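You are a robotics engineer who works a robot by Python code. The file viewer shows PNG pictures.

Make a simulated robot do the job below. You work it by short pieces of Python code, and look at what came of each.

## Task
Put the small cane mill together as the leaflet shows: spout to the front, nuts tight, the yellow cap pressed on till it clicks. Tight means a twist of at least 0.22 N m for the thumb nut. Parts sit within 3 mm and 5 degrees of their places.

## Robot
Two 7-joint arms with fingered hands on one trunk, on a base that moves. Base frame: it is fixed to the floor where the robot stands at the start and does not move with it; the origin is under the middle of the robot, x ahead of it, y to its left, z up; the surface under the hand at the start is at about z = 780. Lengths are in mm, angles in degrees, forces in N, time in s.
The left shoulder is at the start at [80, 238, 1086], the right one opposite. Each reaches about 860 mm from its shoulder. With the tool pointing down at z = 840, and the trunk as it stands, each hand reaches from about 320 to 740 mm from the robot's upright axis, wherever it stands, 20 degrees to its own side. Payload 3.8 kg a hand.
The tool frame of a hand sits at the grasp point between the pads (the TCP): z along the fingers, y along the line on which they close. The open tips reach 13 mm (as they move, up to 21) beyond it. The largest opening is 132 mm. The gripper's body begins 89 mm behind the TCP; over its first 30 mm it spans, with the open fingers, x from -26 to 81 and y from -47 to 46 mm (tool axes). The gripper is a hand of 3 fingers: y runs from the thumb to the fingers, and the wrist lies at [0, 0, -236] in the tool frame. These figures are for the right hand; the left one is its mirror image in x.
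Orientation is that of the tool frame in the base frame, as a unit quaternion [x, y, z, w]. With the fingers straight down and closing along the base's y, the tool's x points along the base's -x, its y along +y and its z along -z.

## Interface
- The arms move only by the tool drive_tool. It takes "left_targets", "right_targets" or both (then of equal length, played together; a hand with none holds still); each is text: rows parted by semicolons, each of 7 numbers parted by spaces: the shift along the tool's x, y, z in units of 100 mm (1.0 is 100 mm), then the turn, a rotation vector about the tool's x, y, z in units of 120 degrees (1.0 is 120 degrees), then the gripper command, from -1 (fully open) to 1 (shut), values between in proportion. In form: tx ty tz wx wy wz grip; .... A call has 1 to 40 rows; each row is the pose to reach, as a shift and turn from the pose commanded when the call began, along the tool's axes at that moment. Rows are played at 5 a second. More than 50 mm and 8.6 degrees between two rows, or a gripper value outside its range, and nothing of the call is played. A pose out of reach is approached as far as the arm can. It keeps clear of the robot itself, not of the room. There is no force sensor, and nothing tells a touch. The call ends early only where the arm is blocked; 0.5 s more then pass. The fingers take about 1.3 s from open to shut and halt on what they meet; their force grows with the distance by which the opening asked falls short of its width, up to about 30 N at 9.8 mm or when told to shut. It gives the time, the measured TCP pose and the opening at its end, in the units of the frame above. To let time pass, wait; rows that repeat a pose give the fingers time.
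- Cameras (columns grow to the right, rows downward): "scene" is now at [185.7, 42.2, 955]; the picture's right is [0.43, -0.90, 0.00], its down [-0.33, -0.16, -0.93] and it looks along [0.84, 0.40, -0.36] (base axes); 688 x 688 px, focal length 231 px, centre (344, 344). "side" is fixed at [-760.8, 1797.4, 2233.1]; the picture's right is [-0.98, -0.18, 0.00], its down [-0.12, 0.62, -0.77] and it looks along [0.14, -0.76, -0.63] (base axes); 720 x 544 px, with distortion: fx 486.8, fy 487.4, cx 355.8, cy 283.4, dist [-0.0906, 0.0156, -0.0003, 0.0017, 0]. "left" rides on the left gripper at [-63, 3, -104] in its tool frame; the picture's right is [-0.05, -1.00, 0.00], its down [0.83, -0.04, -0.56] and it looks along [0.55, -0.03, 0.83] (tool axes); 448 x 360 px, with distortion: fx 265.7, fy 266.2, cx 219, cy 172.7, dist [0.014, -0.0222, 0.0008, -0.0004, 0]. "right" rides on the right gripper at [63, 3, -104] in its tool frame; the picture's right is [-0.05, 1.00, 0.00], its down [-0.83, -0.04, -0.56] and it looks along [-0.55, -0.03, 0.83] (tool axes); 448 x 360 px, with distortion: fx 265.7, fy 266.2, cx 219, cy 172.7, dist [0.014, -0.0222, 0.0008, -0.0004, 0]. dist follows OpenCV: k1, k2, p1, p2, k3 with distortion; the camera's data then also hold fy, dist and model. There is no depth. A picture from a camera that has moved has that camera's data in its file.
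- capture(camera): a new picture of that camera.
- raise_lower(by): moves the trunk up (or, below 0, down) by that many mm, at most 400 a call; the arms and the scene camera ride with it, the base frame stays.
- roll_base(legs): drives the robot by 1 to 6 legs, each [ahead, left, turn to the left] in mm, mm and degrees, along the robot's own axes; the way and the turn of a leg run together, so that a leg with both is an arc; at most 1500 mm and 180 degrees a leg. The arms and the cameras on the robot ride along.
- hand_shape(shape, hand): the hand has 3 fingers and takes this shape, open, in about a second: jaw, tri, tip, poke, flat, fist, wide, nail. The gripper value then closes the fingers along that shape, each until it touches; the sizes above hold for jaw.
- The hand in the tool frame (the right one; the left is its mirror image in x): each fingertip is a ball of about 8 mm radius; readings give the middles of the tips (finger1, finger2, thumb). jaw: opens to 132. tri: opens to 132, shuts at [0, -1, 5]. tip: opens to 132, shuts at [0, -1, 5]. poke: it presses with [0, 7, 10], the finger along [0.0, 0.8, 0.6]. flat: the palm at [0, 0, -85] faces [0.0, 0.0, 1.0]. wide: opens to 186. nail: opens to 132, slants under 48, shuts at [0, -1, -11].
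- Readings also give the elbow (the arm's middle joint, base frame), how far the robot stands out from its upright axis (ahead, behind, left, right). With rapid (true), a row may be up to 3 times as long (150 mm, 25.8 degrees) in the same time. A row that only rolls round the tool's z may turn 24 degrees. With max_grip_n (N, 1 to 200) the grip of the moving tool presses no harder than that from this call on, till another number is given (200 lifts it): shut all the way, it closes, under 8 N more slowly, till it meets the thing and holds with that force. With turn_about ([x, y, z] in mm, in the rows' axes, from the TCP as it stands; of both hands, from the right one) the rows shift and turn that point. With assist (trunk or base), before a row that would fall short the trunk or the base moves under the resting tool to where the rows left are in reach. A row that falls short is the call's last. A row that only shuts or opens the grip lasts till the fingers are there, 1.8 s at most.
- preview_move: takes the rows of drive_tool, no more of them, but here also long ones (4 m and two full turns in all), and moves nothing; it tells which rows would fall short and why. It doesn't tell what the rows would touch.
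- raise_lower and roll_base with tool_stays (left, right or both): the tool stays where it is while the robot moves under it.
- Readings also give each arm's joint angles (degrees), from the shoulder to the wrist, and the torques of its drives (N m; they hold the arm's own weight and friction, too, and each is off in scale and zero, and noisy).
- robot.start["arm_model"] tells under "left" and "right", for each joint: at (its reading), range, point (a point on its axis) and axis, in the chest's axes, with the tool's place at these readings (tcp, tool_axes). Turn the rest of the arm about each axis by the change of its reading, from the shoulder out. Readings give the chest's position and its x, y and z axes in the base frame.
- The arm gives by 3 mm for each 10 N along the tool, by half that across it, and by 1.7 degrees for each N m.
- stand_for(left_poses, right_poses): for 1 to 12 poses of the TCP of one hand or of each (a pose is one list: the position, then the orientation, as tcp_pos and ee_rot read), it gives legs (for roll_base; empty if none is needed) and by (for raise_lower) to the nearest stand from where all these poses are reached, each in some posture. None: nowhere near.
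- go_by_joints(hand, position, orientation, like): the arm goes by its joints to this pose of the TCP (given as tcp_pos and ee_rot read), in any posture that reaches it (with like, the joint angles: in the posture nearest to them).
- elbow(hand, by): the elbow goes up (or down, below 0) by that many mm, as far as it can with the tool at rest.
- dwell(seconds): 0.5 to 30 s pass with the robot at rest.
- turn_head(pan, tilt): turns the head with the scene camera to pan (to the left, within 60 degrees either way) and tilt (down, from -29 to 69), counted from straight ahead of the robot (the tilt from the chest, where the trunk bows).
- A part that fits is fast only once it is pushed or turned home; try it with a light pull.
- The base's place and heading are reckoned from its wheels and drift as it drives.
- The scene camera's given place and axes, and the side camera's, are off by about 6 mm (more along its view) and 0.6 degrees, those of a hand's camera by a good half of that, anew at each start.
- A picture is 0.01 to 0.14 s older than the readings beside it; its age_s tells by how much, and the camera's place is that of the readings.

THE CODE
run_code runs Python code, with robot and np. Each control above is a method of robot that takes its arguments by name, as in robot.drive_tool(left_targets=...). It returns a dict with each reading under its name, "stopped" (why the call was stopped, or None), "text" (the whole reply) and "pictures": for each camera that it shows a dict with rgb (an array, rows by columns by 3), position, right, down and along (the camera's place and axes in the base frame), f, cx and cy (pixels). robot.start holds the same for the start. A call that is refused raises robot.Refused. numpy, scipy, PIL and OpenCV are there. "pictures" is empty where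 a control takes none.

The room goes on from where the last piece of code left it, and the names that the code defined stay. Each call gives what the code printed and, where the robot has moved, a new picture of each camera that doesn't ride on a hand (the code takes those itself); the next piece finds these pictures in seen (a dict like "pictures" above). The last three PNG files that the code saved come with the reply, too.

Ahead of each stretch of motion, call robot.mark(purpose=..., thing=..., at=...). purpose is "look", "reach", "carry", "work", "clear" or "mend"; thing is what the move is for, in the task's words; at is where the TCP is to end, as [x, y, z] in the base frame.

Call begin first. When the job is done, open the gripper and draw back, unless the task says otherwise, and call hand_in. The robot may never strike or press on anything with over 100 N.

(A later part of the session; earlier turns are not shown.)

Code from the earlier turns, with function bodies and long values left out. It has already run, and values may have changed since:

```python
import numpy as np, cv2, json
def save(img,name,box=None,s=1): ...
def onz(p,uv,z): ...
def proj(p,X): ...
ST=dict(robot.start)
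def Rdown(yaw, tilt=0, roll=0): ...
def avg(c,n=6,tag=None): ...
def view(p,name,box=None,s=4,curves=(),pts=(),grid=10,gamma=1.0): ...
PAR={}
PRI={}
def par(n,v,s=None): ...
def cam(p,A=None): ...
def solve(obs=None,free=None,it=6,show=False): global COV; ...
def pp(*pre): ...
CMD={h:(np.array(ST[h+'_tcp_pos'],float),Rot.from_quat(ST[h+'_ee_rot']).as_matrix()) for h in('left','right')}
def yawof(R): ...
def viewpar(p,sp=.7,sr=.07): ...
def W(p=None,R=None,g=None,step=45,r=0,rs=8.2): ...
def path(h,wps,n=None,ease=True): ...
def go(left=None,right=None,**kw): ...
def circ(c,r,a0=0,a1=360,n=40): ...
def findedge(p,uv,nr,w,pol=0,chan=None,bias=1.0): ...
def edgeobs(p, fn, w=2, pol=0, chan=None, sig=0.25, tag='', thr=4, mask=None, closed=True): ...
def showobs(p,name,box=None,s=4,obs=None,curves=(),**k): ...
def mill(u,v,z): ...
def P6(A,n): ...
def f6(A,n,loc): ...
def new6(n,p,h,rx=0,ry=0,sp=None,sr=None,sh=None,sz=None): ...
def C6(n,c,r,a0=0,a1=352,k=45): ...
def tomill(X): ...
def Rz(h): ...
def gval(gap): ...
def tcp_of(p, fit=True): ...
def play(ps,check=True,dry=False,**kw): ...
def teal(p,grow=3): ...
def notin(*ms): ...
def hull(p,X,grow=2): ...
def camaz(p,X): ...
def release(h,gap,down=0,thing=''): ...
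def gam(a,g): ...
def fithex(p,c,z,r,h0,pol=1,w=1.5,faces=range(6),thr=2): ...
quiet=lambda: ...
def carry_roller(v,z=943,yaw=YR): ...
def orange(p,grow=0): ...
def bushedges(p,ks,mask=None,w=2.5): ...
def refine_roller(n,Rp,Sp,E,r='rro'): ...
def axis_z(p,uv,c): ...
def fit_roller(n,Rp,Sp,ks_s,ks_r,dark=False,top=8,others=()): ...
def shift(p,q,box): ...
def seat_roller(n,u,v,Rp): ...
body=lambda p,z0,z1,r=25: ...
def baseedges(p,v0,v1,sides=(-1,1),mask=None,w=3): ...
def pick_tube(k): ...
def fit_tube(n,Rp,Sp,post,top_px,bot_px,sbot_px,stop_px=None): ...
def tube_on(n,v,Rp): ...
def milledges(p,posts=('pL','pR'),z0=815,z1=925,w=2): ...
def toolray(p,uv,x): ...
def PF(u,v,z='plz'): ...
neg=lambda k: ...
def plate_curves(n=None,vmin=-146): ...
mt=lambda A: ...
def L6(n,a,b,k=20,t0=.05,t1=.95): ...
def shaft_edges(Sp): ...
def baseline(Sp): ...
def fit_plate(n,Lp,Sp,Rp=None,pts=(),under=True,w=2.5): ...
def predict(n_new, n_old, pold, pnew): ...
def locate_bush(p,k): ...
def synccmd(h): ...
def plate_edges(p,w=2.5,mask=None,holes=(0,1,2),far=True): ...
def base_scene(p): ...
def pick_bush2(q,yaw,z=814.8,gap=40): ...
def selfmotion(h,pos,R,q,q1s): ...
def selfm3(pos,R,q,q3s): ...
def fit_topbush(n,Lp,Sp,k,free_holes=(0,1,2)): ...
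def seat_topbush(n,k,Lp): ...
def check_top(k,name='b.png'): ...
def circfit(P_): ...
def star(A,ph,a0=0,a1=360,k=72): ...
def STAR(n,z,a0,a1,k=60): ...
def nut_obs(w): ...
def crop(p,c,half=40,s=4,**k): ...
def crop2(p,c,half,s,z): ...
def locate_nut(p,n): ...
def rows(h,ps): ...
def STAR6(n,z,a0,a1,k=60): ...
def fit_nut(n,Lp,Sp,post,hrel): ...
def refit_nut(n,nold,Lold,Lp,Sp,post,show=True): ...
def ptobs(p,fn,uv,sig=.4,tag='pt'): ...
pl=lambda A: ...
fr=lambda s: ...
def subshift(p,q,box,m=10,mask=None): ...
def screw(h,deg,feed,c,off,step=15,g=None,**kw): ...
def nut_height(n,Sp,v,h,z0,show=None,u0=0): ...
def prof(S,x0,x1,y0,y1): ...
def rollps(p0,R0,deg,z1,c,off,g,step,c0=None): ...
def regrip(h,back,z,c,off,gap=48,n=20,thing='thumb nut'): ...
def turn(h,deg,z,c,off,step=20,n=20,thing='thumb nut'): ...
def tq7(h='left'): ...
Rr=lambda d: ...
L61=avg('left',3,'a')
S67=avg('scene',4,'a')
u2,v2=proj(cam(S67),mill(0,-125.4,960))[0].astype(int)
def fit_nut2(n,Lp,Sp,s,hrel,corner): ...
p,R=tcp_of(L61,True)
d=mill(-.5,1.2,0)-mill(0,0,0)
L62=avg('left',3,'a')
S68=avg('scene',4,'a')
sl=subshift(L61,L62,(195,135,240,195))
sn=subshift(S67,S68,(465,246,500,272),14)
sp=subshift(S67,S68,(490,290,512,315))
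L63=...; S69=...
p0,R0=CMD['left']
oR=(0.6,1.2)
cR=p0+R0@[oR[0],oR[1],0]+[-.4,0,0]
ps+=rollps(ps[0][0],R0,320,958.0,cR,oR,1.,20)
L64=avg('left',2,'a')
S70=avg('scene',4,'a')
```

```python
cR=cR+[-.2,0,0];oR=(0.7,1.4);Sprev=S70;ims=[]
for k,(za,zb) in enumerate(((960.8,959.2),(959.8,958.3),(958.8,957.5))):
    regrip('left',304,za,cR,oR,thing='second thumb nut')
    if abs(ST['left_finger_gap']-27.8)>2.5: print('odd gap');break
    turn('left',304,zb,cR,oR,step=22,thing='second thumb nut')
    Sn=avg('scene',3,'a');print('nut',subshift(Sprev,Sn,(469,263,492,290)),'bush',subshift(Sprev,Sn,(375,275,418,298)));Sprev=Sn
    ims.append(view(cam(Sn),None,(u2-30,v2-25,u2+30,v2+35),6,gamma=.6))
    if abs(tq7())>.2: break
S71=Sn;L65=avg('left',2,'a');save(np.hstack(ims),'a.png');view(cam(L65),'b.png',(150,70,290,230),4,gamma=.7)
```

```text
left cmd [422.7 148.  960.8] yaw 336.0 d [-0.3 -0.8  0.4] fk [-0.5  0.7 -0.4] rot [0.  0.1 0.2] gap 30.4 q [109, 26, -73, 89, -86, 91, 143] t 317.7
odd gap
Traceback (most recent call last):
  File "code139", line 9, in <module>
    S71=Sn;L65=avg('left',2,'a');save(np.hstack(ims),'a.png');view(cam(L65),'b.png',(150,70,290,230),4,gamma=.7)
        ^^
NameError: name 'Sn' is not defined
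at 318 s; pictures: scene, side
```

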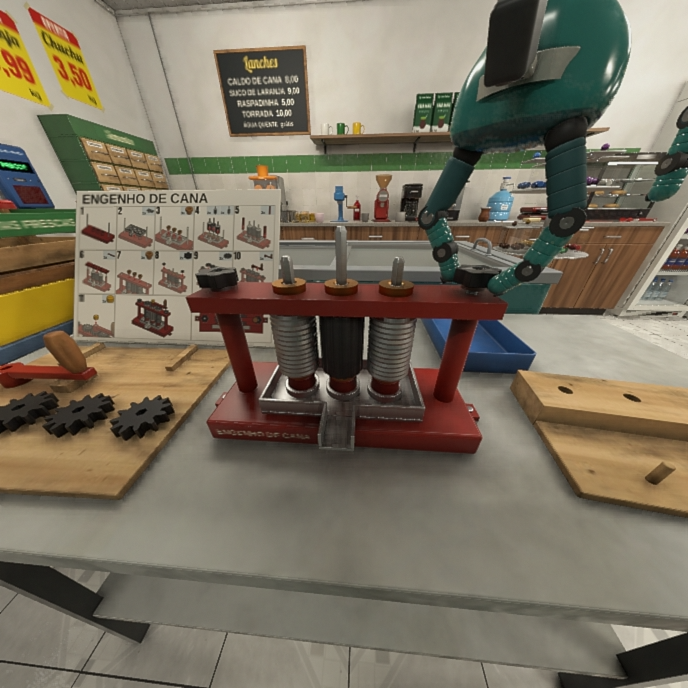

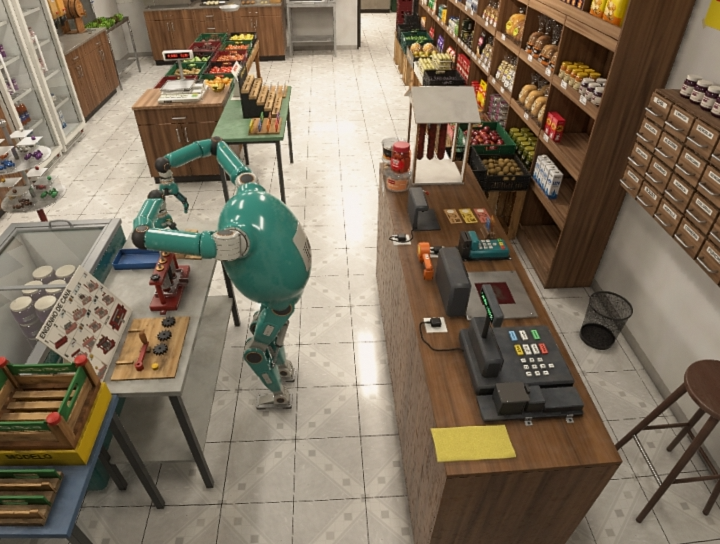

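```python
L65=avg('left',2,'a');view(cam(L65),'b.png',(130,70,310,230),5,gamma=.7);print(ST['left_fingertips'],np.array(ST['left_joint torques']))
```

```text
[[-11.6, 21.9, 4.8], [11.8, 21.2, 4.7], [-0.5, -21.7, 2.5]] [14.92  4.38  7.59 -0.07 -0.08 -0.14 -0.02]
at 318 s; pictures: b.png
```

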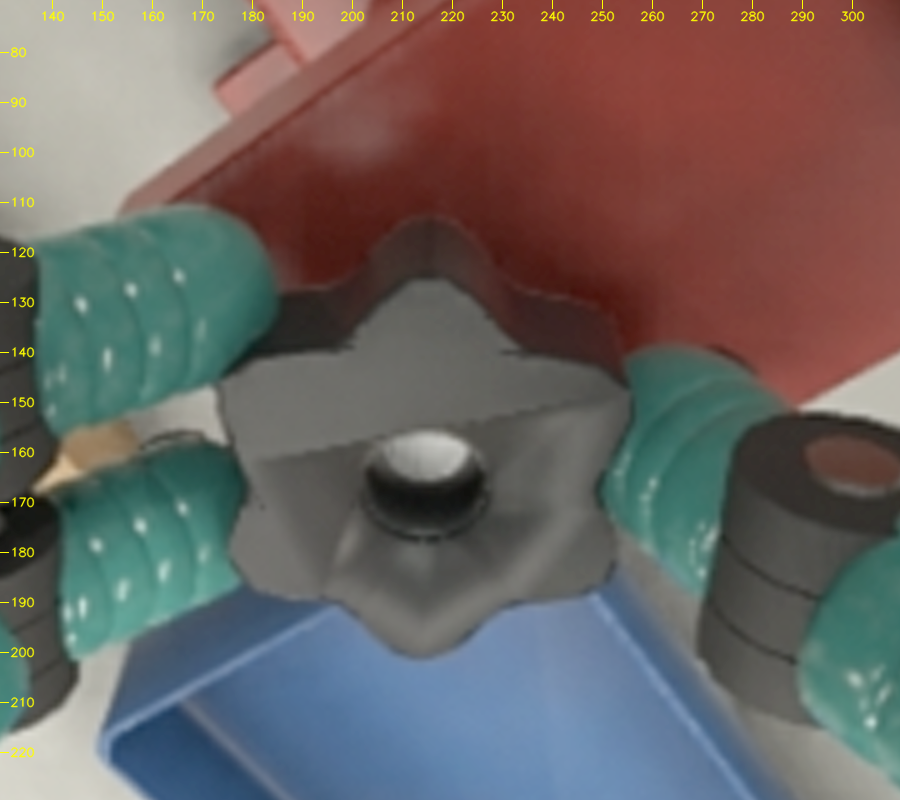

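```python
ims=[]
for k,(za,zb) in enumerate(((960.8,959.2),(959.8,958.3),(958.8,957.5))):
    if k:
        regrip('left',303,za,cR,oR,thing='second thumb nut')
        if abs(ST['left_finger_gap']-28.3)>4: print('odd gap');break
    turn('left',304 if k==0 else 303,zb,cR,oR,step=22,thing='second thumb nut')
    Sn=avg('scene',3,'a');print('nut',subshift(Sprev,Sn,(469,263,492,290)),'bush',subshift(Sprev,Sn,(375,275,418,298)));Sprev=Sn
    ims.append(view(cam(Sn),None,(u2-30,v2-25,u2+30,v2+35),6,gamma=.6))
    if abs(tq7())>.2: break
S71=Sn;L66=avg('left',2,'a');save(np.hstack(ims),'a.png');view(cam(L66),'b.png',(150,70,290,230),4,gamma=.7)
```

```text
left cmd [421.4 147.2 959.2] yaw 32.0 d [-0.8 -0.9  0.2] fk [-0.6 -0.5  0.1] rot [-0.2 -0.3 -0.2] gap 29.1 q [106, 25, -69, 89, -89, 94, -161] t 321.0
torques [14.57  5.25  7.01 -0.31 -0.43  0.26  0.  ] stopped None
nut [0.54 1.28 0.94] bush [ 0.13 -0.02  0.99]
left cmd [422.7 148.  959.8] yaw 335.0 d [-0.  -0.9 -0.7] fk [-0.8  0.4 -0.5] rot [ 0.1 -0.  -0.2] gap 27.2 q [109, 26, -73, 89, -86, 91, 142] t 326.7
left cmd [421.4 147.2 958.3] yaw 32.0 d [-1.3 -2.1 -0.2] fk [-0.7 -0.5 -1. ] rot [-0.3 -0.1 -0.2] gap 26.9 q [106, 25, -69, 89, -89, 94, -161] t 330.0
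torques [14.55  4.58  6.75  0.57  0.14  0.52 -0.09] stopped None
nut [-0.29  1.41  0.96] bush [ 0.02 -0.02  1.  ]
left cmd [422.7 148.  958.8] yaw 335.0 d [-0.8 -0.9  1.1] fk [-1.1  0.2 -0.5] rot [ 0.   0.  -0.2] gap 28.6 q [109, 26, -73, 89, -86, 91, 141] t 335.9
left cmd [421.4 147.2 957.5] yaw 32.0 d [ 0.3 -1.3 -0.4] fk [-0.9 -0.3 -0.7] rot [-0.3 -0.1 -0.2] gap 28.0 q [106, 25, -69, 89, -89, 94, -161] t 339.3
torques [14.15  3.92  5.57  0.53  0.27  0.96 -0.01] stopped None
nut [-1.46  1.35  0.96] bush [-0.07  0.01  0.99]
at 339 s; pictures: scene, side, a.png, b.png
```

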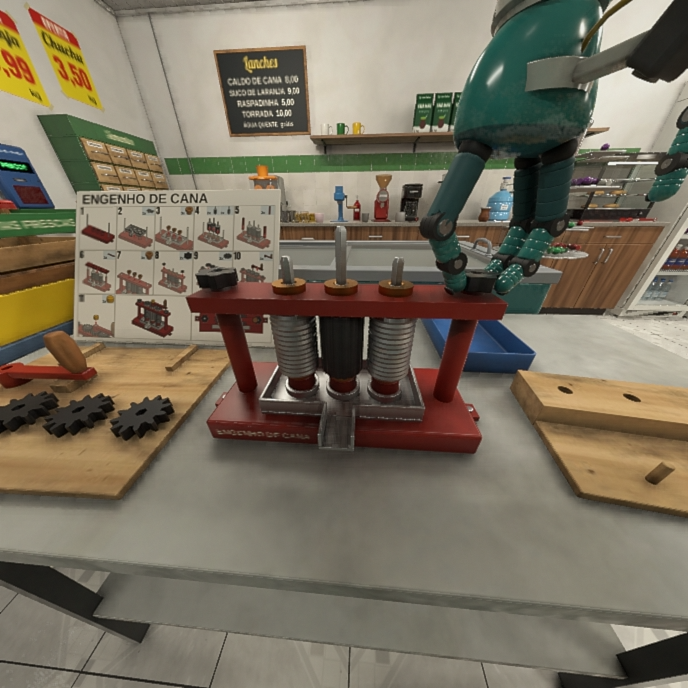

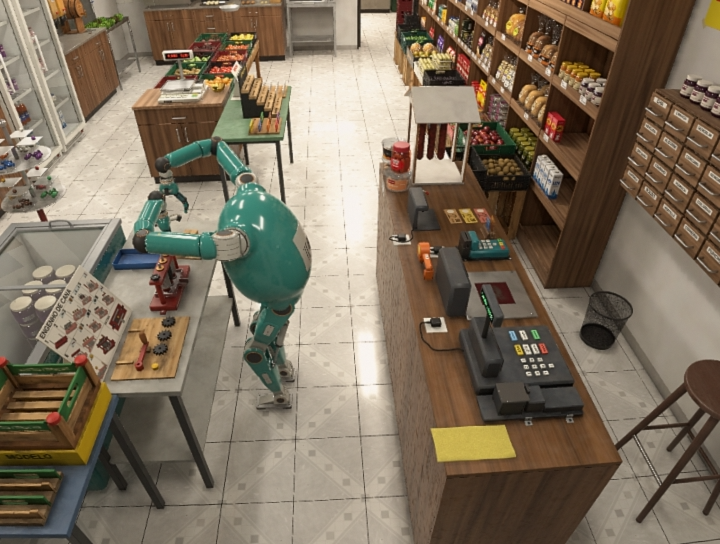

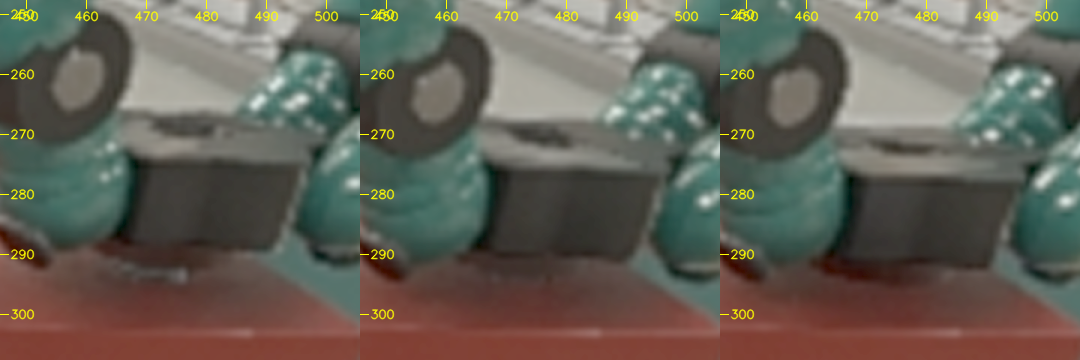

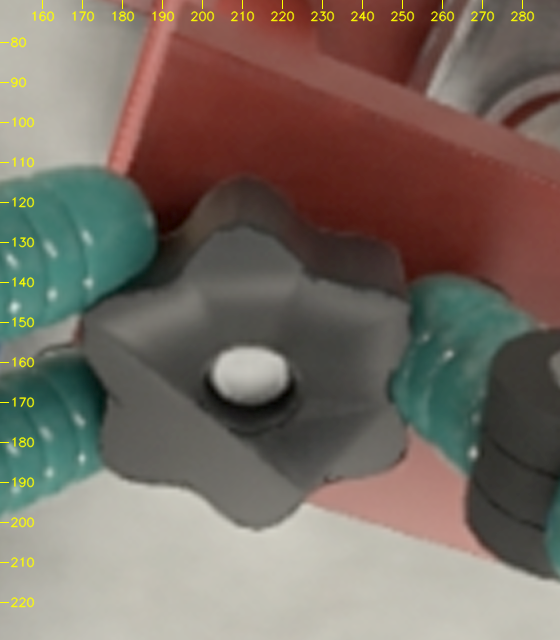

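```python
cR=cR+[-.3,-.3,0]
regrip('left',303,958.0,cR,oR,thing='second thumb nut',n=24)
assert abs(ST['left_finger_gap']-28.3)<4
tot=0
for a in(230,36,24,20):
    turn('left',a,CMD['left'][0][2]-a/360*1.3,cR,oR,step=21 if a>100 else 12.1,n=24,thing='second thumb nut');tot+=a
    if abs(tq7())>.46: break
print('turned',tot,ST["left joints allow a turn about the tool's z of"])
L67=avg('left',2,'a');view(cam(L67),'b.png',(150,70,290,230),4,gamma=.7)
```

```text
left cmd [422.4 147.7 958. ] yaw 335.0 d [0.5 0.5 1.1] fk [-0.6  1.7 -0.7] rot [-0.  -0.1 -0.3] gap 28.2 q [109, 26, -73, 89, -86, 91, 142] t 345.0
left cmd [421.3 145.1 957.2] yaw 105.0 d [ 1.1 -0.8 -0.6] fk [ 1.5 -0.4 -0.3] rot [ 0.  -0.2 -0.1] gap 27.5 q [107, 24, -70, 88, -88, 94, -88] t 347.6
torques [15.34  4.66  6.75  0.73  0.42  0.67 -0.07] stopped None
left cmd [420.9 146.  957. ] yaw 69.0 d [ 0.5 -1.6  0.3] fk [ 0.  -1.  -0.8] rot [-0.3  0.1 -0.4] gap 27.5 q [107, 24, -70, 89, -88, 94, -124] t 348.8
torques [15.45  5.32  6.59 -0.52 -0.31  0.9  -0.15] stopped None
left cmd [421.  146.6 957. ] yaw 45.0 d [-1.  -1.4 -1. ] fk [-0.8 -0.9 -0.7] rot [-0.2 -0.1  0. ] gap 27.4 q [106, 24, -70, 89, -89, 94, -148] t 349.5
torques [15.89  5.4   6.5  -1.02 -0.67  0.87 -0.28] stopped None
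left cmd [421.2 147.1 956.9] yaw 25.0 d [-2.  -0.1 -0.7] fk [-2.  -0.8 -0.8] rot [0.1 0.  0.5] gap 27.0 q [106, 24, -70, 89, -89, 94, -167] t 350.3
torques [15.55  5.53  7.37 -1.27 -1.13  0.23 -0.47] stopped None
turned 310 [0.0, -340.0]
at 350 s; pictures: scene, side, b.png
```

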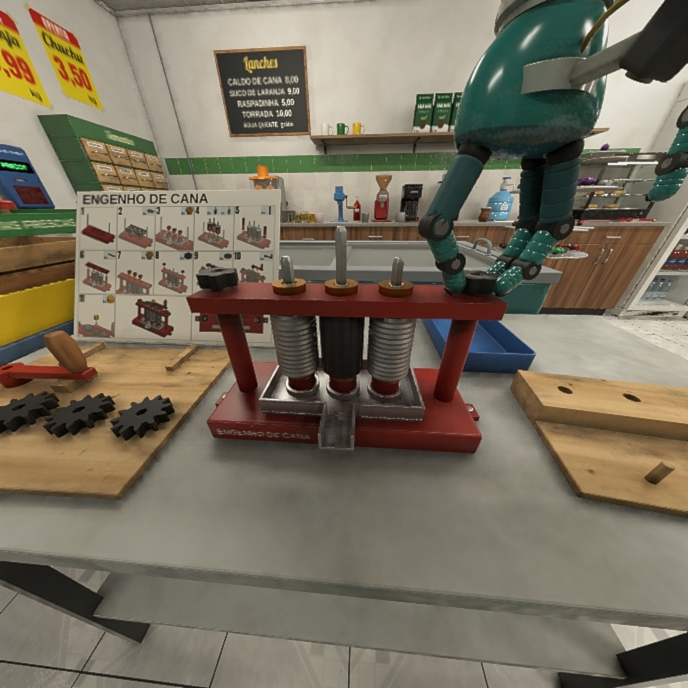

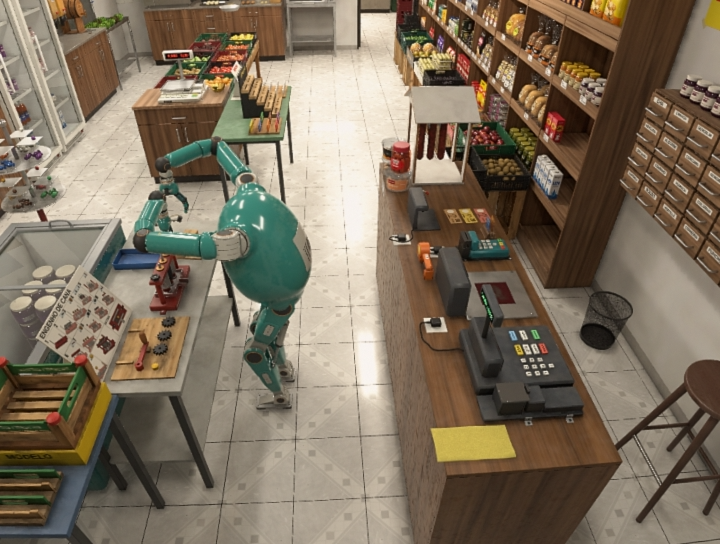

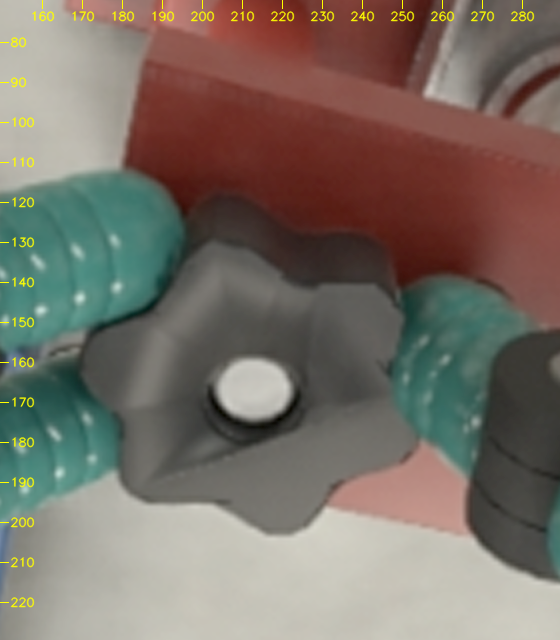

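```python
release('left',48,thing='second thumb nut')
p0,R0=CMD['left'];g68=gval(68)
robot.mark(purpose='reach',thing='first gear',at=[293,489,804])
go([W(p0+[0,0,50],Rdown(35),gval(50),step=25,r=25),W(mill(0,-70,1026),Rdown(62),g68,r=30),W(mill(0,-15,1026),Rdown(84),g68)])
L68=avg('left',4,'a');S72=avg('scene',4,'a')
view(cam(L68),'a.png',(60,0,400,260),3.2,grid=20,gamma=.8)
```

```text
left cmd [421.2 147.1 956.9] yaw 25.0 d [ 1.1 -0.4 -0.9] fk [ 0.6  1.  -0.7] rot [0.1 0.  0.1] gap 47.3 q [106, 24, -70, 89, -89, 94, -168] t 351.6
left cmd [ 398.2  252.5 1026. ] yaw 84.0 d [0.3 1.6 1.6] fk [0.3 3.  0.4] rot [-0.3  0.2 -0.2] gap 68.6 q [107, 44, -64, 104, -80, 99, -112] t 353.8
at 354 s; pictures: scene, side, a.png
```

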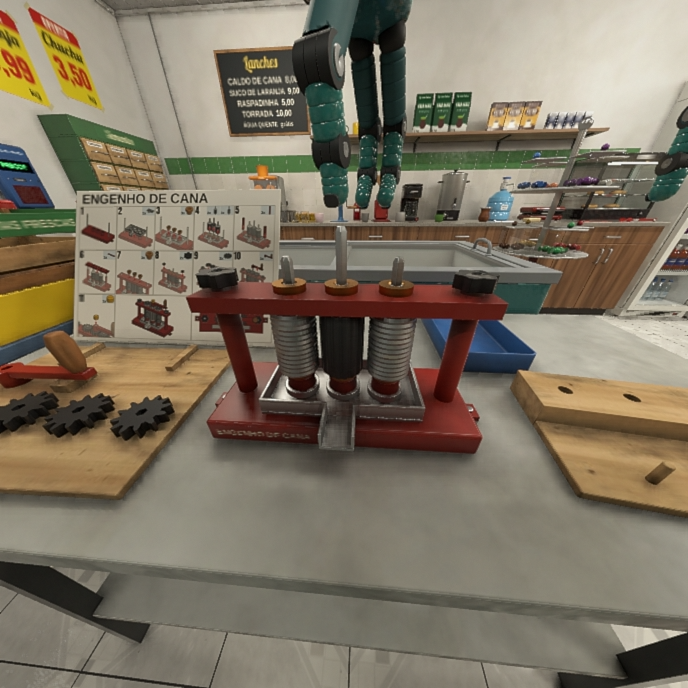

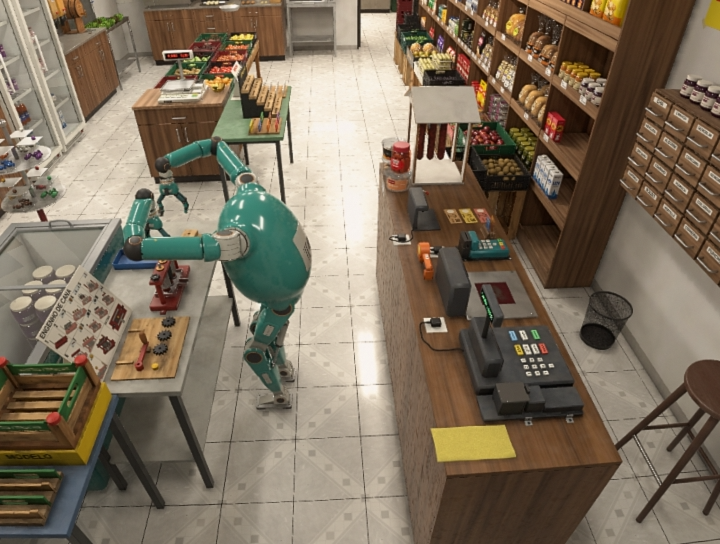

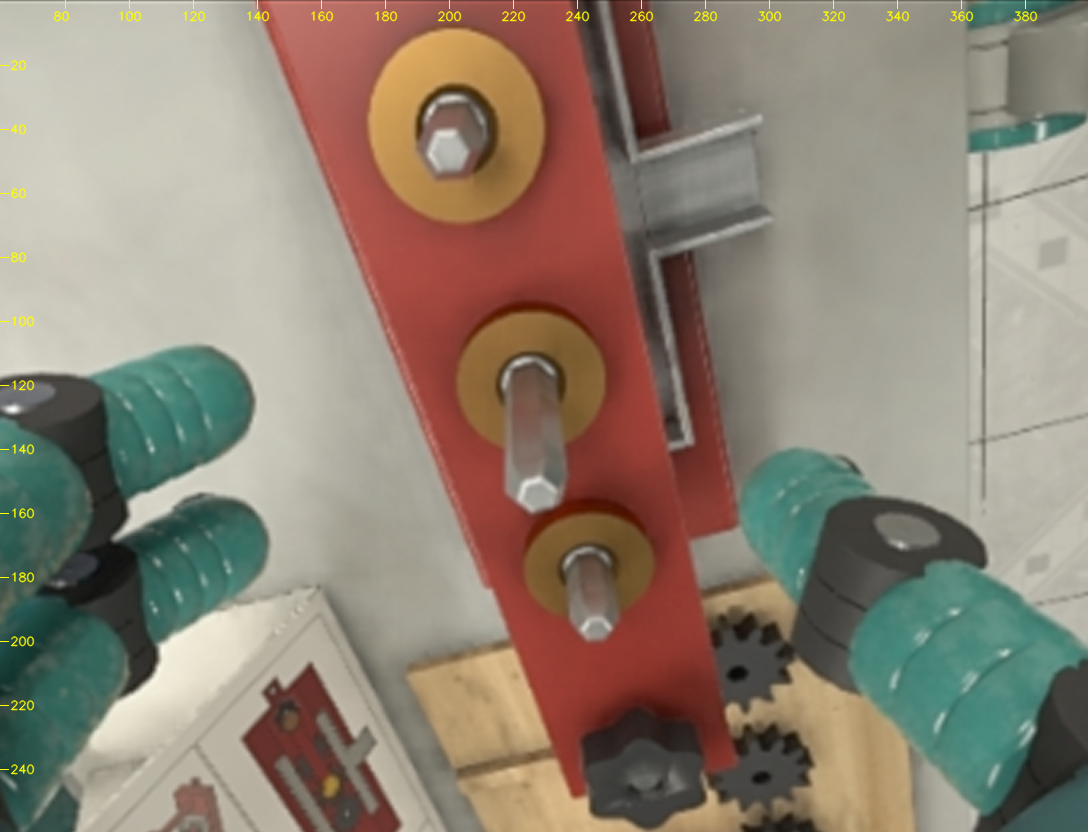

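```python
def bush_obs(p,w=2,which=(-1,0,1),mask=None):
    E=[]
    for s in which:
        vv=(lambda s:lambda A:s*A['md'])(s);az=camaz(p,f6(PAR,'PL',[0,s*PAR['md'],8])[0])-PAR['PLh']
        E+=edgeobs(p,C6('PL',(0,vv,8.0),'ubr',0,360,40),w,-1,chan=[0,1,0],tag='bush',thr=8,mask=mask)
    return E
par('ubr',16.6,.5)
viewpar(L68,2.5);tl=teal(L68,4)
for w in(5,2):
    E=bush_obs(L68,w,mask=notin(tl))+plate_edges(L68,w,notin(tl),holes=())
    solve(E,lambda s:s.startswith('v%d_'%L68['id']) or s=='ubr')
pp('v%d_'%L68['id'],'ubr')
showobs(L68,'a.png',(130,0,310,230),4,obs=E)
ims=[]
SH={}
for s,z,h0 in((-1,973.5,-1.4),(0,997,13.6),(1,973.5,-1.4)):
    c=f6(PAR,'PL',[0,s*PAR['md'],z-942.3])[0]
    f=fithex(L68,c,z,3.9,h0,pol=-1,w=2);print(s,f.round(2),tomill(np.r_[f[:2],z]).round(2));SH[s]=f
    uu,vv=proj(cam(L68),np.r_[f[:2],z])[0].round().astype(int)
    hx=np.array([[f[0]+f[3]*np.cos(a),f[1]+f[3]*np.sin(a),z] for a in np.radians(f[2]+60*np.arange(7))])
    ims.append(np.vstack([view(cam(L68),None,(uu-15,vv-18,uu+15,vv+12),12,curves=cv,grid=0) for cv in([hx],[])]))
save(np.hstack(ims),'b.png')
```

```text
median abs px 0.43
median abs px 0.39
ubr=16.38(0.05)  v188_0=-1.96(0.23)  v188_1=-0.97(0.26)  v188_2=0.13(0.24)  v188_3=0.00(0.07)  v188_4=0.01(0.06)  v188_5=0.06(0.05)
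-1 [406.56 215.89   0.69   3.54] [[ -0.5  -52.55 973.5 ]]
0 [394.46 268.13  16.6    3.87] [[  0.05   1.06 997.  ]]
1 [381.92 317.82  -1.49   3.95] [[ -0.43  52.31 973.5 ]]
at 354 s; pictures: a.png, b.png
```

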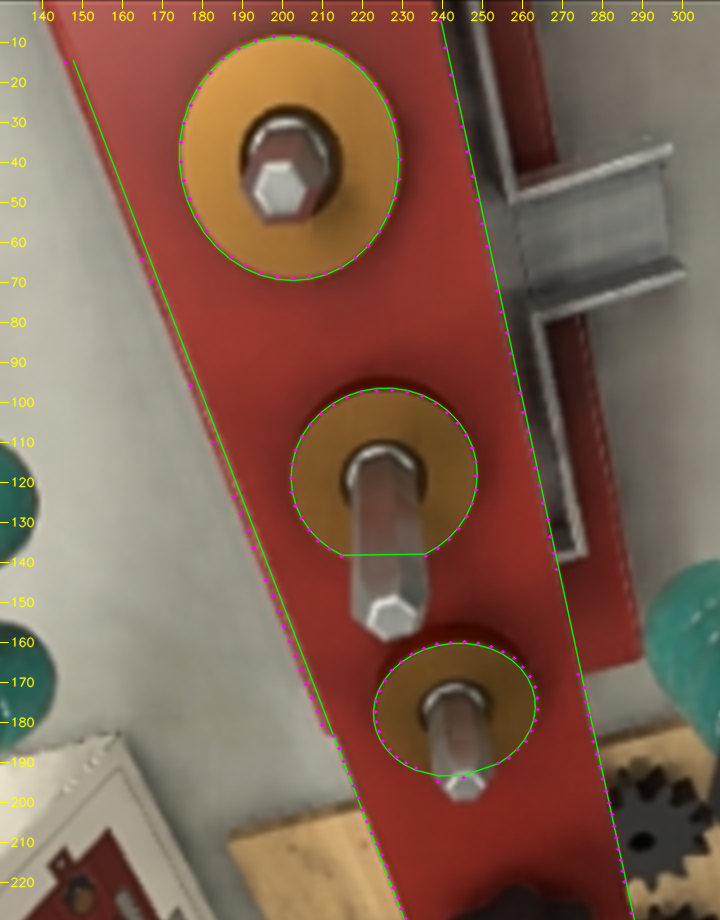

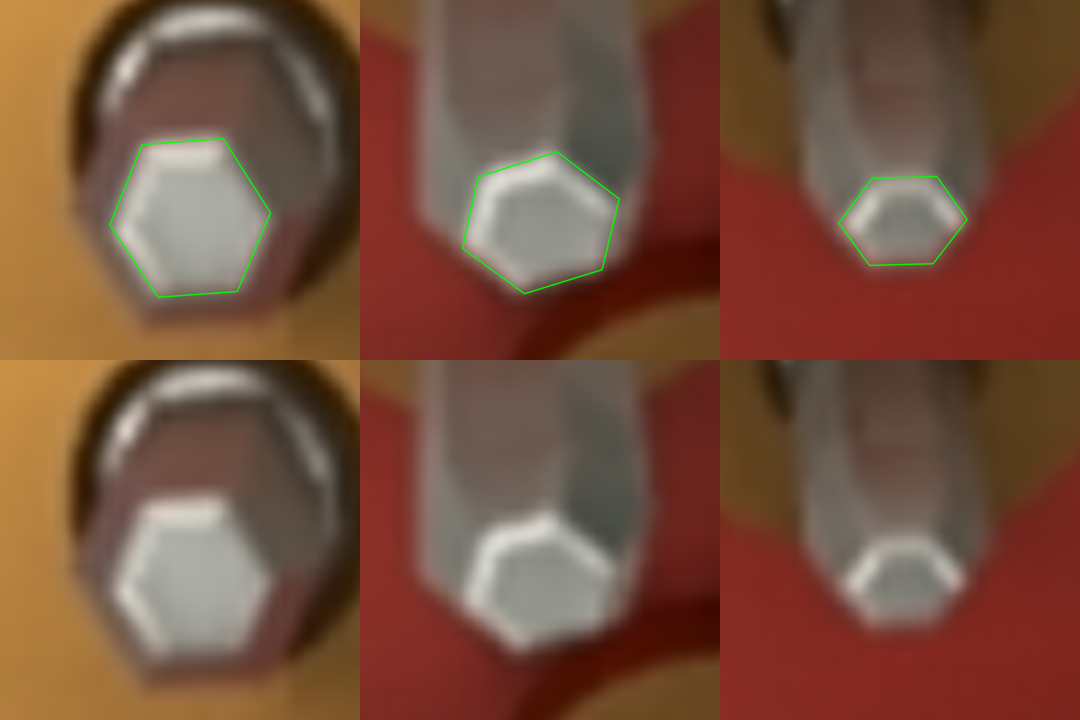

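```python
p0,R0=CMD['left'];g72=gval(72);G1=np.array([293.2,488.6,0]);Rg=Rdown(239.5)
wps=[W(mill(-15,130,1026),Rdown(140),g72,r=40),W(G1+[8,-5,985],Rdown(195),r=40),W(G1+[0,0,845],Rg)]
ps=path('left',wps)
back=[(G1+[0,0,804],Rg,g72),(G1+[0,0,990],Rdown(260),g72),(mill(0,52,1010),Rdown(283.5),g72),(mill(0,52,966),Rdown(283.5),g72)]
r=robot.preview_move(left_targets=rows('left',ps+back));print(len(ps),r['text'][:300])
assert 'every row is in reach' in r['text']
robot.mark(purpose='reach',thing='first gear',at=(G1+[0,0,804]).tolist())
play({'left':ps})
L69=avg('left',4,'a')
view(cam(L69),'a.png',None,2.2,curves=[circ(G1+[0,0,803.5],29.3),circ(G1+[0,0,803.5],6)],grid=40,gamma=.8)
print({k:round(float(PAR[k]),2) for k in PAR if k.startswith('g')})
```

```text
20 every row is in reach
left fingertips at the last pose, as now bent (base frame): [[339.0, 320.0, 960.0], [344.0, 296.0, 961.0], [424.0, 328.0, 962.0]]
left cmd [293.2 488.6 845. ] yaw 239.5 d [-0.6 -1.1  0.1] fk [-0.1 -1.6  1.5] rot [-0.   0.3 -0. ] gap 72.0 q [78, 86, -76, 130, -98, 72, 24] t 358.3
{'gz': 803.51, 'g1x': 293.51, 'g1y': 488.41, 'g2x': 272.65, 'g2y': 565.76, 'g3x': 252.05, 'g3y': 642.76}
at 358 s; pictures: scene, side, a.png
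```

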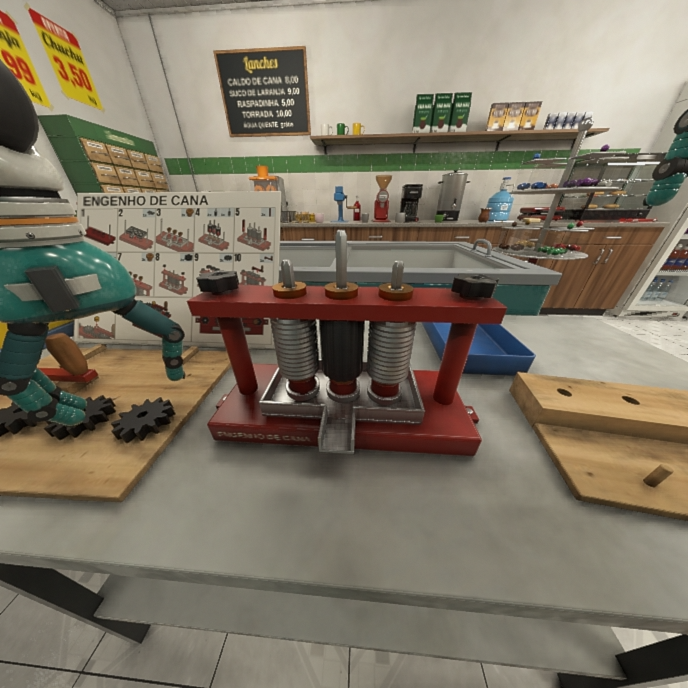

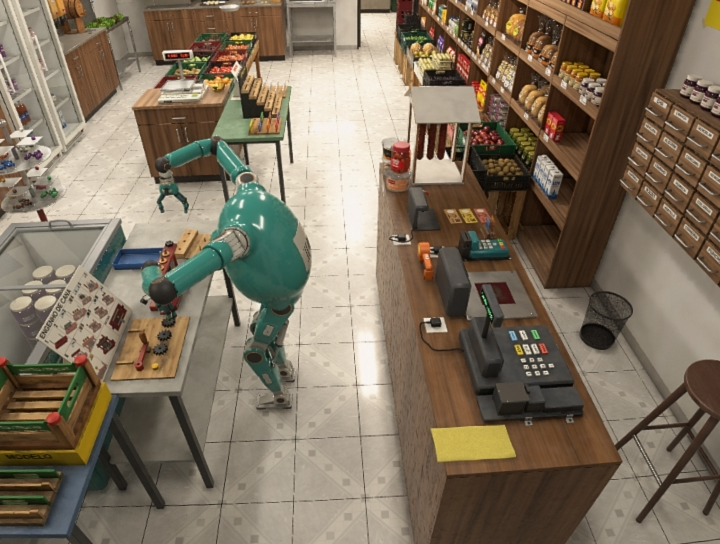

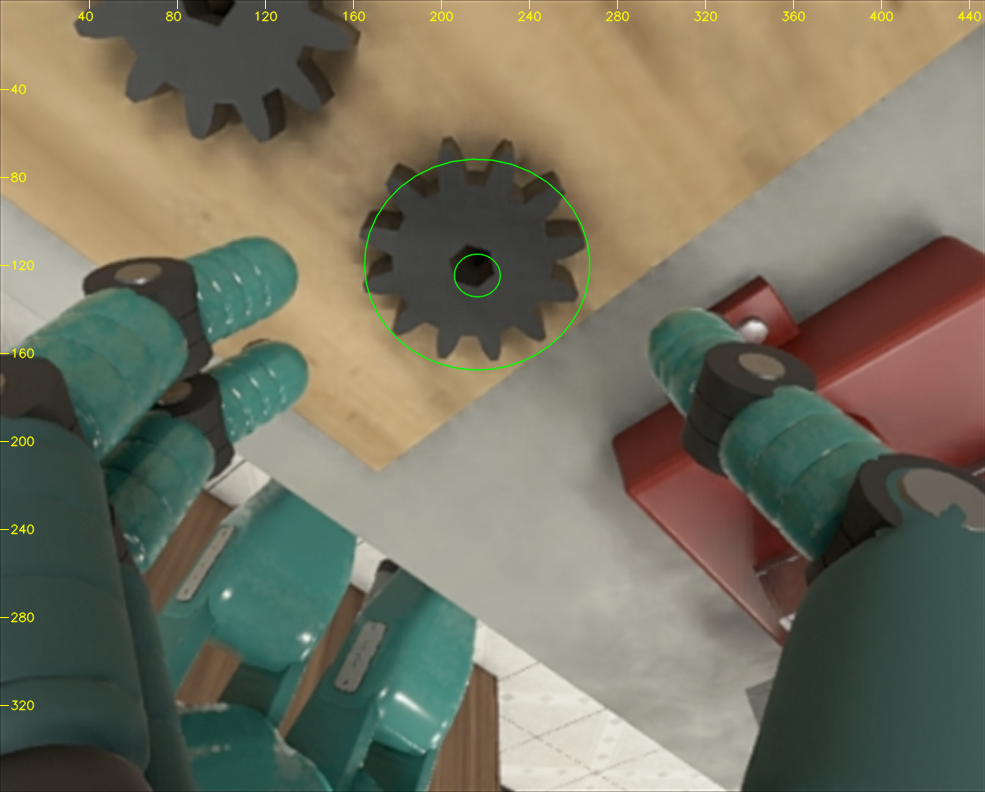

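```python
for k,v in dict(Gt=29.3,Gr=21.,Ga=1.5,Gb=3.9,Gm=0.3,Gk=15.).items(): par(k,v,1.)
def gear_pts(A,dense=False):
    # outline samples (x,y) and outward normals, tooth 0 along +x
    t,r,a,b,m=A['Gt'],A['Gr'],A['Ga'],A['Gb'],A['Gm'];xr=np.sqrt(r*r-b*b)
    ss=np.linspace(0,1,6) if dense else np.array([.3,.55,.8])
    fl=lambda s,sg:np.array([xr+(t-xr)*s,sg*(b+(a-b)*s+4*m*s*(1-s))])
    P=[fl(s,-1) for s in ss];N=[[b-a,-(t-xr)]]*len(ss)
    if not dense: P+=[[t,-.3*a],[t,.3*a]];N+=[[1,0]]*2
    P+=[fl(s,1) for s in ss[::-1]];N+=[[b-a,t-xr]]*len(ss)
    c,s=np.cos(np.radians(15)),np.sin(np.radians(15));P.append([r*c,r*s]);N.append([c,s])
    P=np.c_[np.array(P),np.zeros(len(P))];N=np.c_[np.array(N,float),np.zeros(len(N))];N/=np.linalg.norm(N,axis=1)[:,None]
    return np.vstack([P@Rz(30*k).T for k in range(12)]),np.vstack([N@Rz(30*k).T for k in range(12)])
def gear_mask(p,n,S=4):
    c=cam(p);P,_=gear_pts(PAR,True);T=proj(c,f6(PAR,n,P));B=proj(c,f6(PAR,n,P-[0,0,PAR['Gk']]));H,Wd=p['rgb'].shape[:2];M=np.zeros((H*S,Wd*S),np.uint8)
    I=lambda uv:np.round(((uv+.5)*S-.5)*16).astype(np.int32)
    cv2.fillPoly(M,[I(T)],1,shift=4);cv2.fillPoly(M,[I(B)],1,shift=4)
    for i in range(len(P)):
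        j=(i+1)%len(P);cv2.fillPoly(M,[I(np.array([T[i],T[j],B[j],B[i]]))],1,shift=4)
    def ins(uv):
        q=np.round((uv+.5)*S-.5).astype(int);ok=(q[:,0]>=0)&(q[:,1]>=0)&(q[:,0]<Wd*S)&(q[:,1]<H*S);o=np.zeros(len(uv),bool);o[ok]=M[q[ok,1],q[ok,0]]>0;return o
    return ins
def gear_obs(p,n,w=2,mask=None,thr=6,others=(),bottom=True,sig=.3):
    viewpar(p);c=cam(p);P,N=gear_pts(PAR);ins=[gear_mask(p,x) for x in(n,)+tuple(others)];E=[];H,Wd=p['rgb'].shape[:2]
    for lev in((0,1) if bottom else(0,)):
        fn=(lambda lev:lambda A:f6(A,n,gear_pts(A)[0]-[0,0,lev*A['Gk']]))(lev)
        Q=P-[0,0,lev*PAR['Gk']];uv=proj(c,f6(PAR,n,Q));tg=proj(c,f6(PAR,n,Q+.2*np.c_[-N[:,1],N[:,0],0*N[:,0]]))-uv;out=proj(c,f6(PAR,n,Q+.2*N))-uv
        nr=np.c_[tg[:,1],-tg[:,0]];nr/=np.linalg.norm(nr,axis=1)[:,None];nr*=np.sign((nr*out).sum(1))[:,None]
        ok=(uv[:,0]>4)&(uv[:,1]>4)&(uv[:,0]<Wd-5)&(uv[:,1]<H-5)
        for f in ins: ok&=~f(uv+nr*.9)&~f(uv+nr*2.2)
        if mask is not None: ok[ok]=mask(uv[ok])
        idx=np.nonzero(ok)[0]
        if len(idx)<2: continue
        e,st=findedge(p,uv[idx],nr[idx],w,1,[1,0,0]);k=st>thr;idx=idx[k]
        if len(idx)>1: E.append(dict(p=p,fn=(lambda fn,idx:lambda A,o=None:fn(A)[idx])(fn,idx),uv=e[k],n=nr[idx],sig=(sig if lev==0 else 2*sig)*np.sqrt(max(1,len(idx)/20)),tag='gear%d'%lev))
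    return E
def gear_curves(n):
    P,_=gear_pts(PAR,True);return [f6(PAR,n,np.r_[P,P[:1]]),f6(PAR,n,circ([0,0,0],6.0,0,360,7))]
def show_gear(p,ns,E,box,s,name=None,curves=(),gamma=.7):
    b=view(cam(p),None,box,s,curves=sum([gear_curves(n) for n in ns],[])+list(curves),gamma=gamma,grid=20);x0,y0=box[:2]
    for o in E:
        if o['p'] is p:
            for u,v in o['uv']: cv2.circle(b,(int(((u-x0+.5)*s-.5)*16),int(((v-y0+.5)*s-.5)*16)),20,(255,0,255),-1,cv2.LINE_AA,4)
    if name: save(b,name)
    return b
c=onz(cam(L69),[214,120.5],803.5).ravel();print(c)
new6('GA',[c[0],c[1],803.5],14.5,sr=.3,sz=.3);new6('GB',[272.6+c[0]-293.2,565.8+c[1]-488.6,803.5],14.5,sr=.3,sz=.3)
m=notin(teal(L69,3))
for w,fr in((3,lambda s:s in('GAx','GAy','GAh','GBx','GBy','GBh')),(2,lambda s:s[0]=='G' and s!='Gk'),(1.5,lambda s:s[0]=='G' and s!='Gk')):
    E=gear_obs(L69,'GA',w,m)+gear_obs(L69,'GB',w,m);solve(E,fr)
pp('G');show_gear(L69,['GA','GB'],E,(20,0,290,180),4.2,'a.png');print(CMD['left'][0],tcp_of(L69)[0])
```

```text
[293.21 491.66 803.5 ]
median abs px 0.44
median abs px 0.14
median abs px 0.14
Gt=29.35(0.07)  Gr=20.66(0.13)  Ga=1.04(0.16)  Gb=2.91(0.28)  Gm=0.69(0.23)  Gk=15.00(0.00)  GAx=293.20(0.08)  GAy=491.48(0.11)  GAz=803.58(0.26)  GAh=14.73(0.13)  GArx=-0.15(0.25)  GAry=0.04(0.26)  GBx=272.92(0.12)  GBy=568.62(0.08)  GBz=803.34(0.26)  GBh=14.61(0.16)  GBrx=0.04(0.26)  GBry=0.06(0.28)
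[293.2 488.6 845. ] [294.41 489.13 845.83]
at 358 s; pictures: a.png
```

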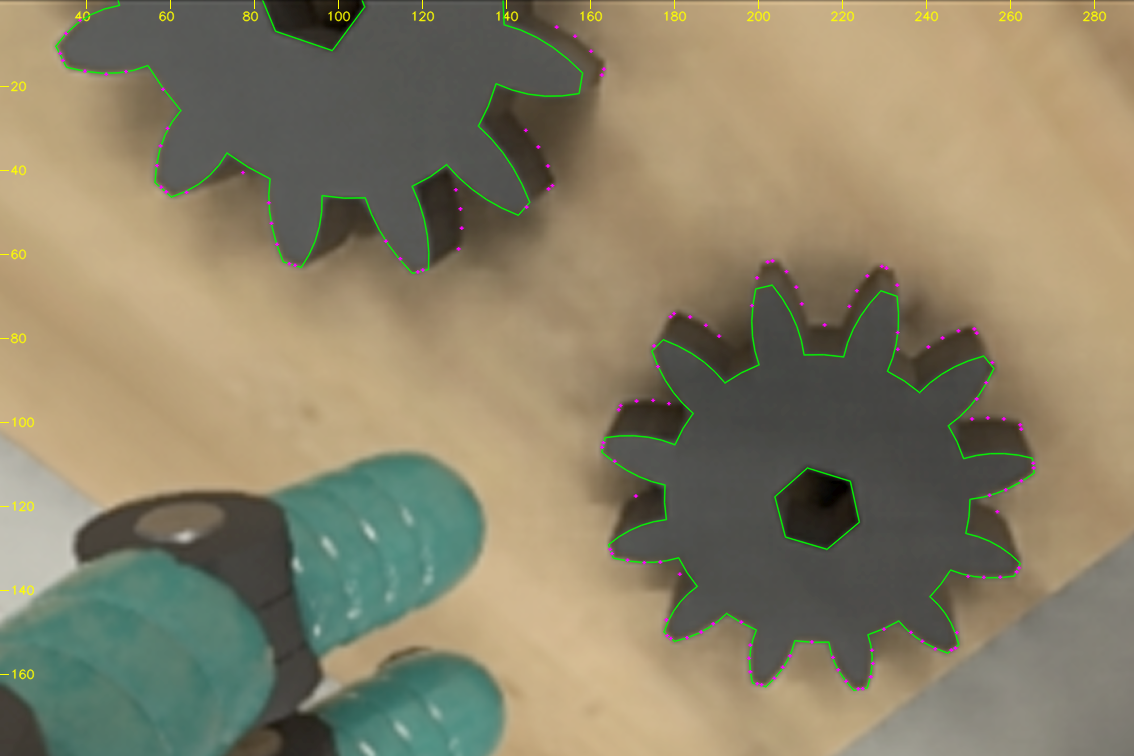

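```python
for k in('Gt','Gr','Ga','Gb','Gm'): PRI[k]=(PAR[k],.05)
Rg=Rdown(239.7);pg=np.array([292.2,490.2,0])
robot.mark(purpose='reach',thing='first gear',at=(pg+[0,0,803.5]).tolist())
ps=path('left',[W(pg+[0,0,822],Rg,step=20),W(pg+[0,0,803.5],Rg,step=10)]);ps.append((ps[-1][0],Rg,1.))
play({'left':ps},max_grip_n=20)
L70=avg('left',3,'a')
def fit_gear(p,n,c,h,z=None,ws=(4,2,1.5),free='xyh',others=(),sr=.3,sz=.3,mask=None):
    new6(n,c,h,sr=sr,sz=sz);m=notin(teal(p,3)) if mask is None else mask
    for i,w in enumerate(ws):
        E=gear_obs(p,n,w,m,others=others)
        with quiet(): solve(E,lambda s:s in([n+k for k in 'xyh'] if i==0 else [n+k for k in('x','y','z','h','rx','ry')]))
    return E
p,R=tcp_of(L70);E=fit_gear(L70,'GA1',np.r_[p[:2],803.5],14.7);pp('GA1');print('in tool',R.T@(P6(PAR,'GA1')-p),PAR['GA1h']-yawof(R))
show_gear(L70,['GA1'],E,(110,70,330,250),4.5,'a.png')
```

```text
left cmd [292.2 490.2 803.5] yaw 239.7 d [-1.6  0.2 -0.3] fk [-2.3 -0.7  2. ] rot [0.2 0.4 0. ] gap 58.1 q [73, 83, -78, 128, -104, 69, 24] t 360.5
GA1x=292.04(0.07)  GA1y=490.88(0.09)  GA1z=802.62(0.15)  GA1h=15.02(0.12)  GA1rx=0.00(0.21)  GA1ry=-0.17(0.24)
in tool [-0.87 -1.62  0.71] -224.73092736506428
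at 360 s; pictures: scene, side, a.png
```

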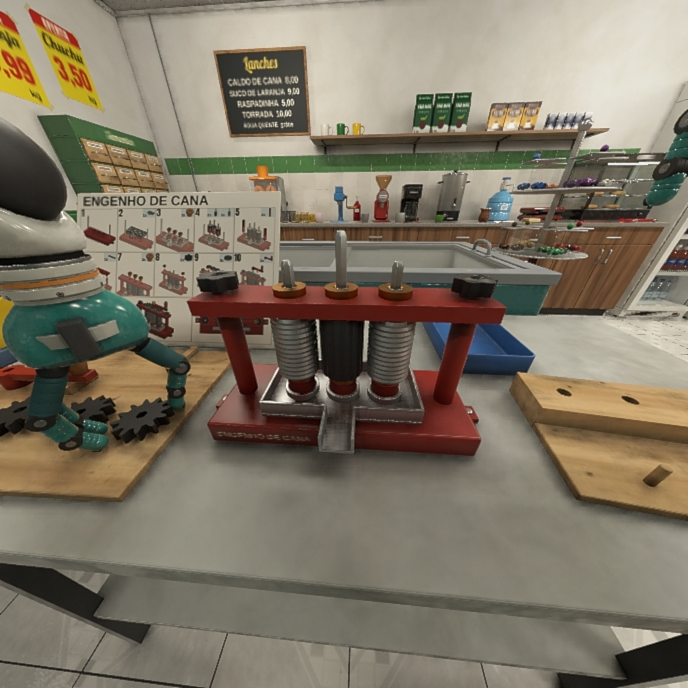

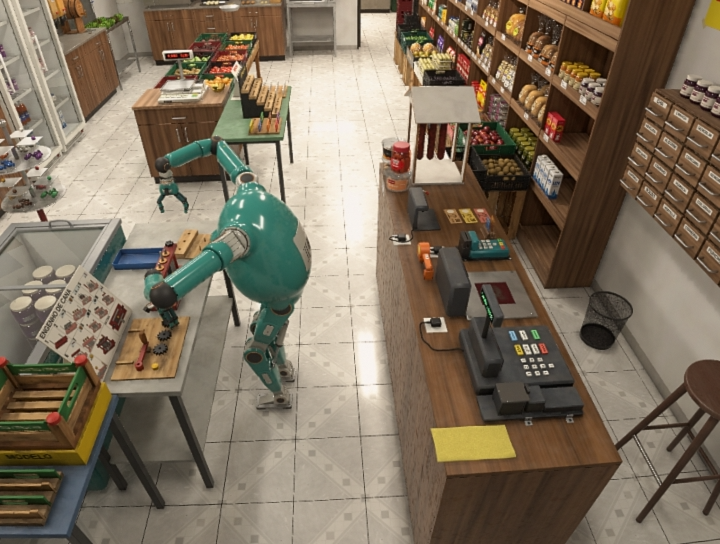

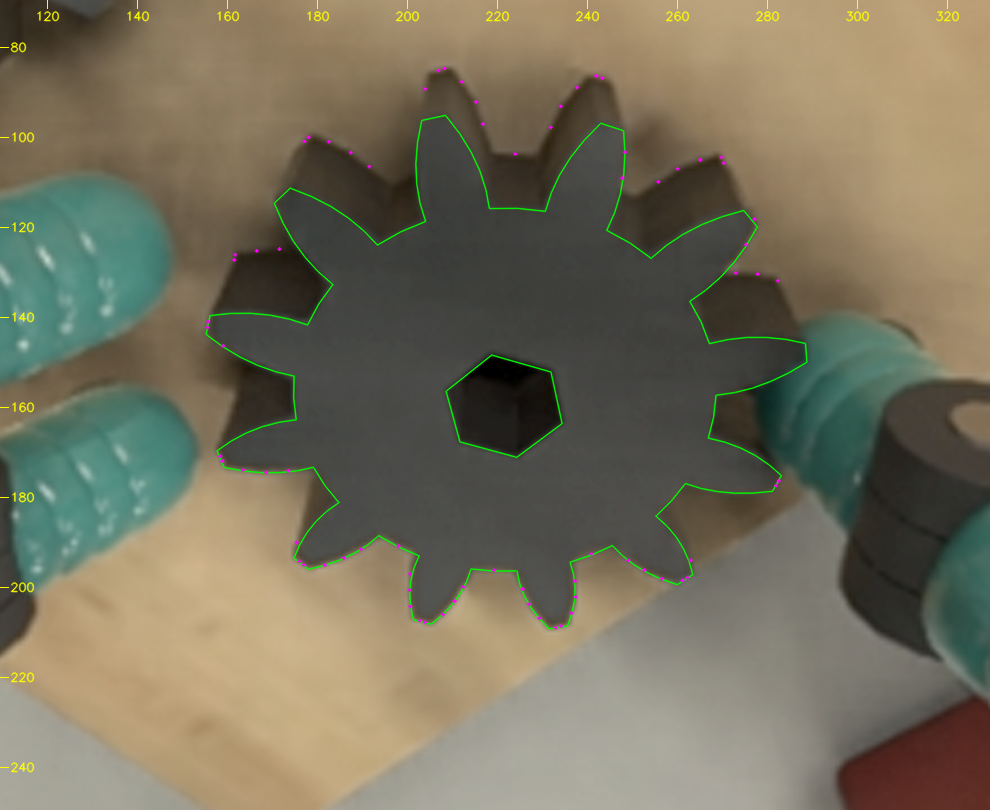

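```python
print(ST['left_fingertips'],np.array(ST['left_joint torques']))
r=robot.capture(camera='left');print({k:r[k] for k in r if k.startswith('left') or k=='time'})
view(cam(r['pictures']['left']) if 'id' in r['pictures']['left'] else r['pictures']['left'],'a.png',(60,60,380,260),3.2,gamma=.7)
S73=avg('scene',3,'a');view(cam(S73),'b.png',(0,340,220,480),5,gamma=.7)
```

```text
[[-11.9, 37.9, 4.9], [12.0, 36.6, 5.7], [0.2, -37.8, 4.7]] [ 8.63  5.86  5.5   1.05 -0.09 -0.31 -0.04]
{}
at 360 s; pictures: a.png, b.png
```

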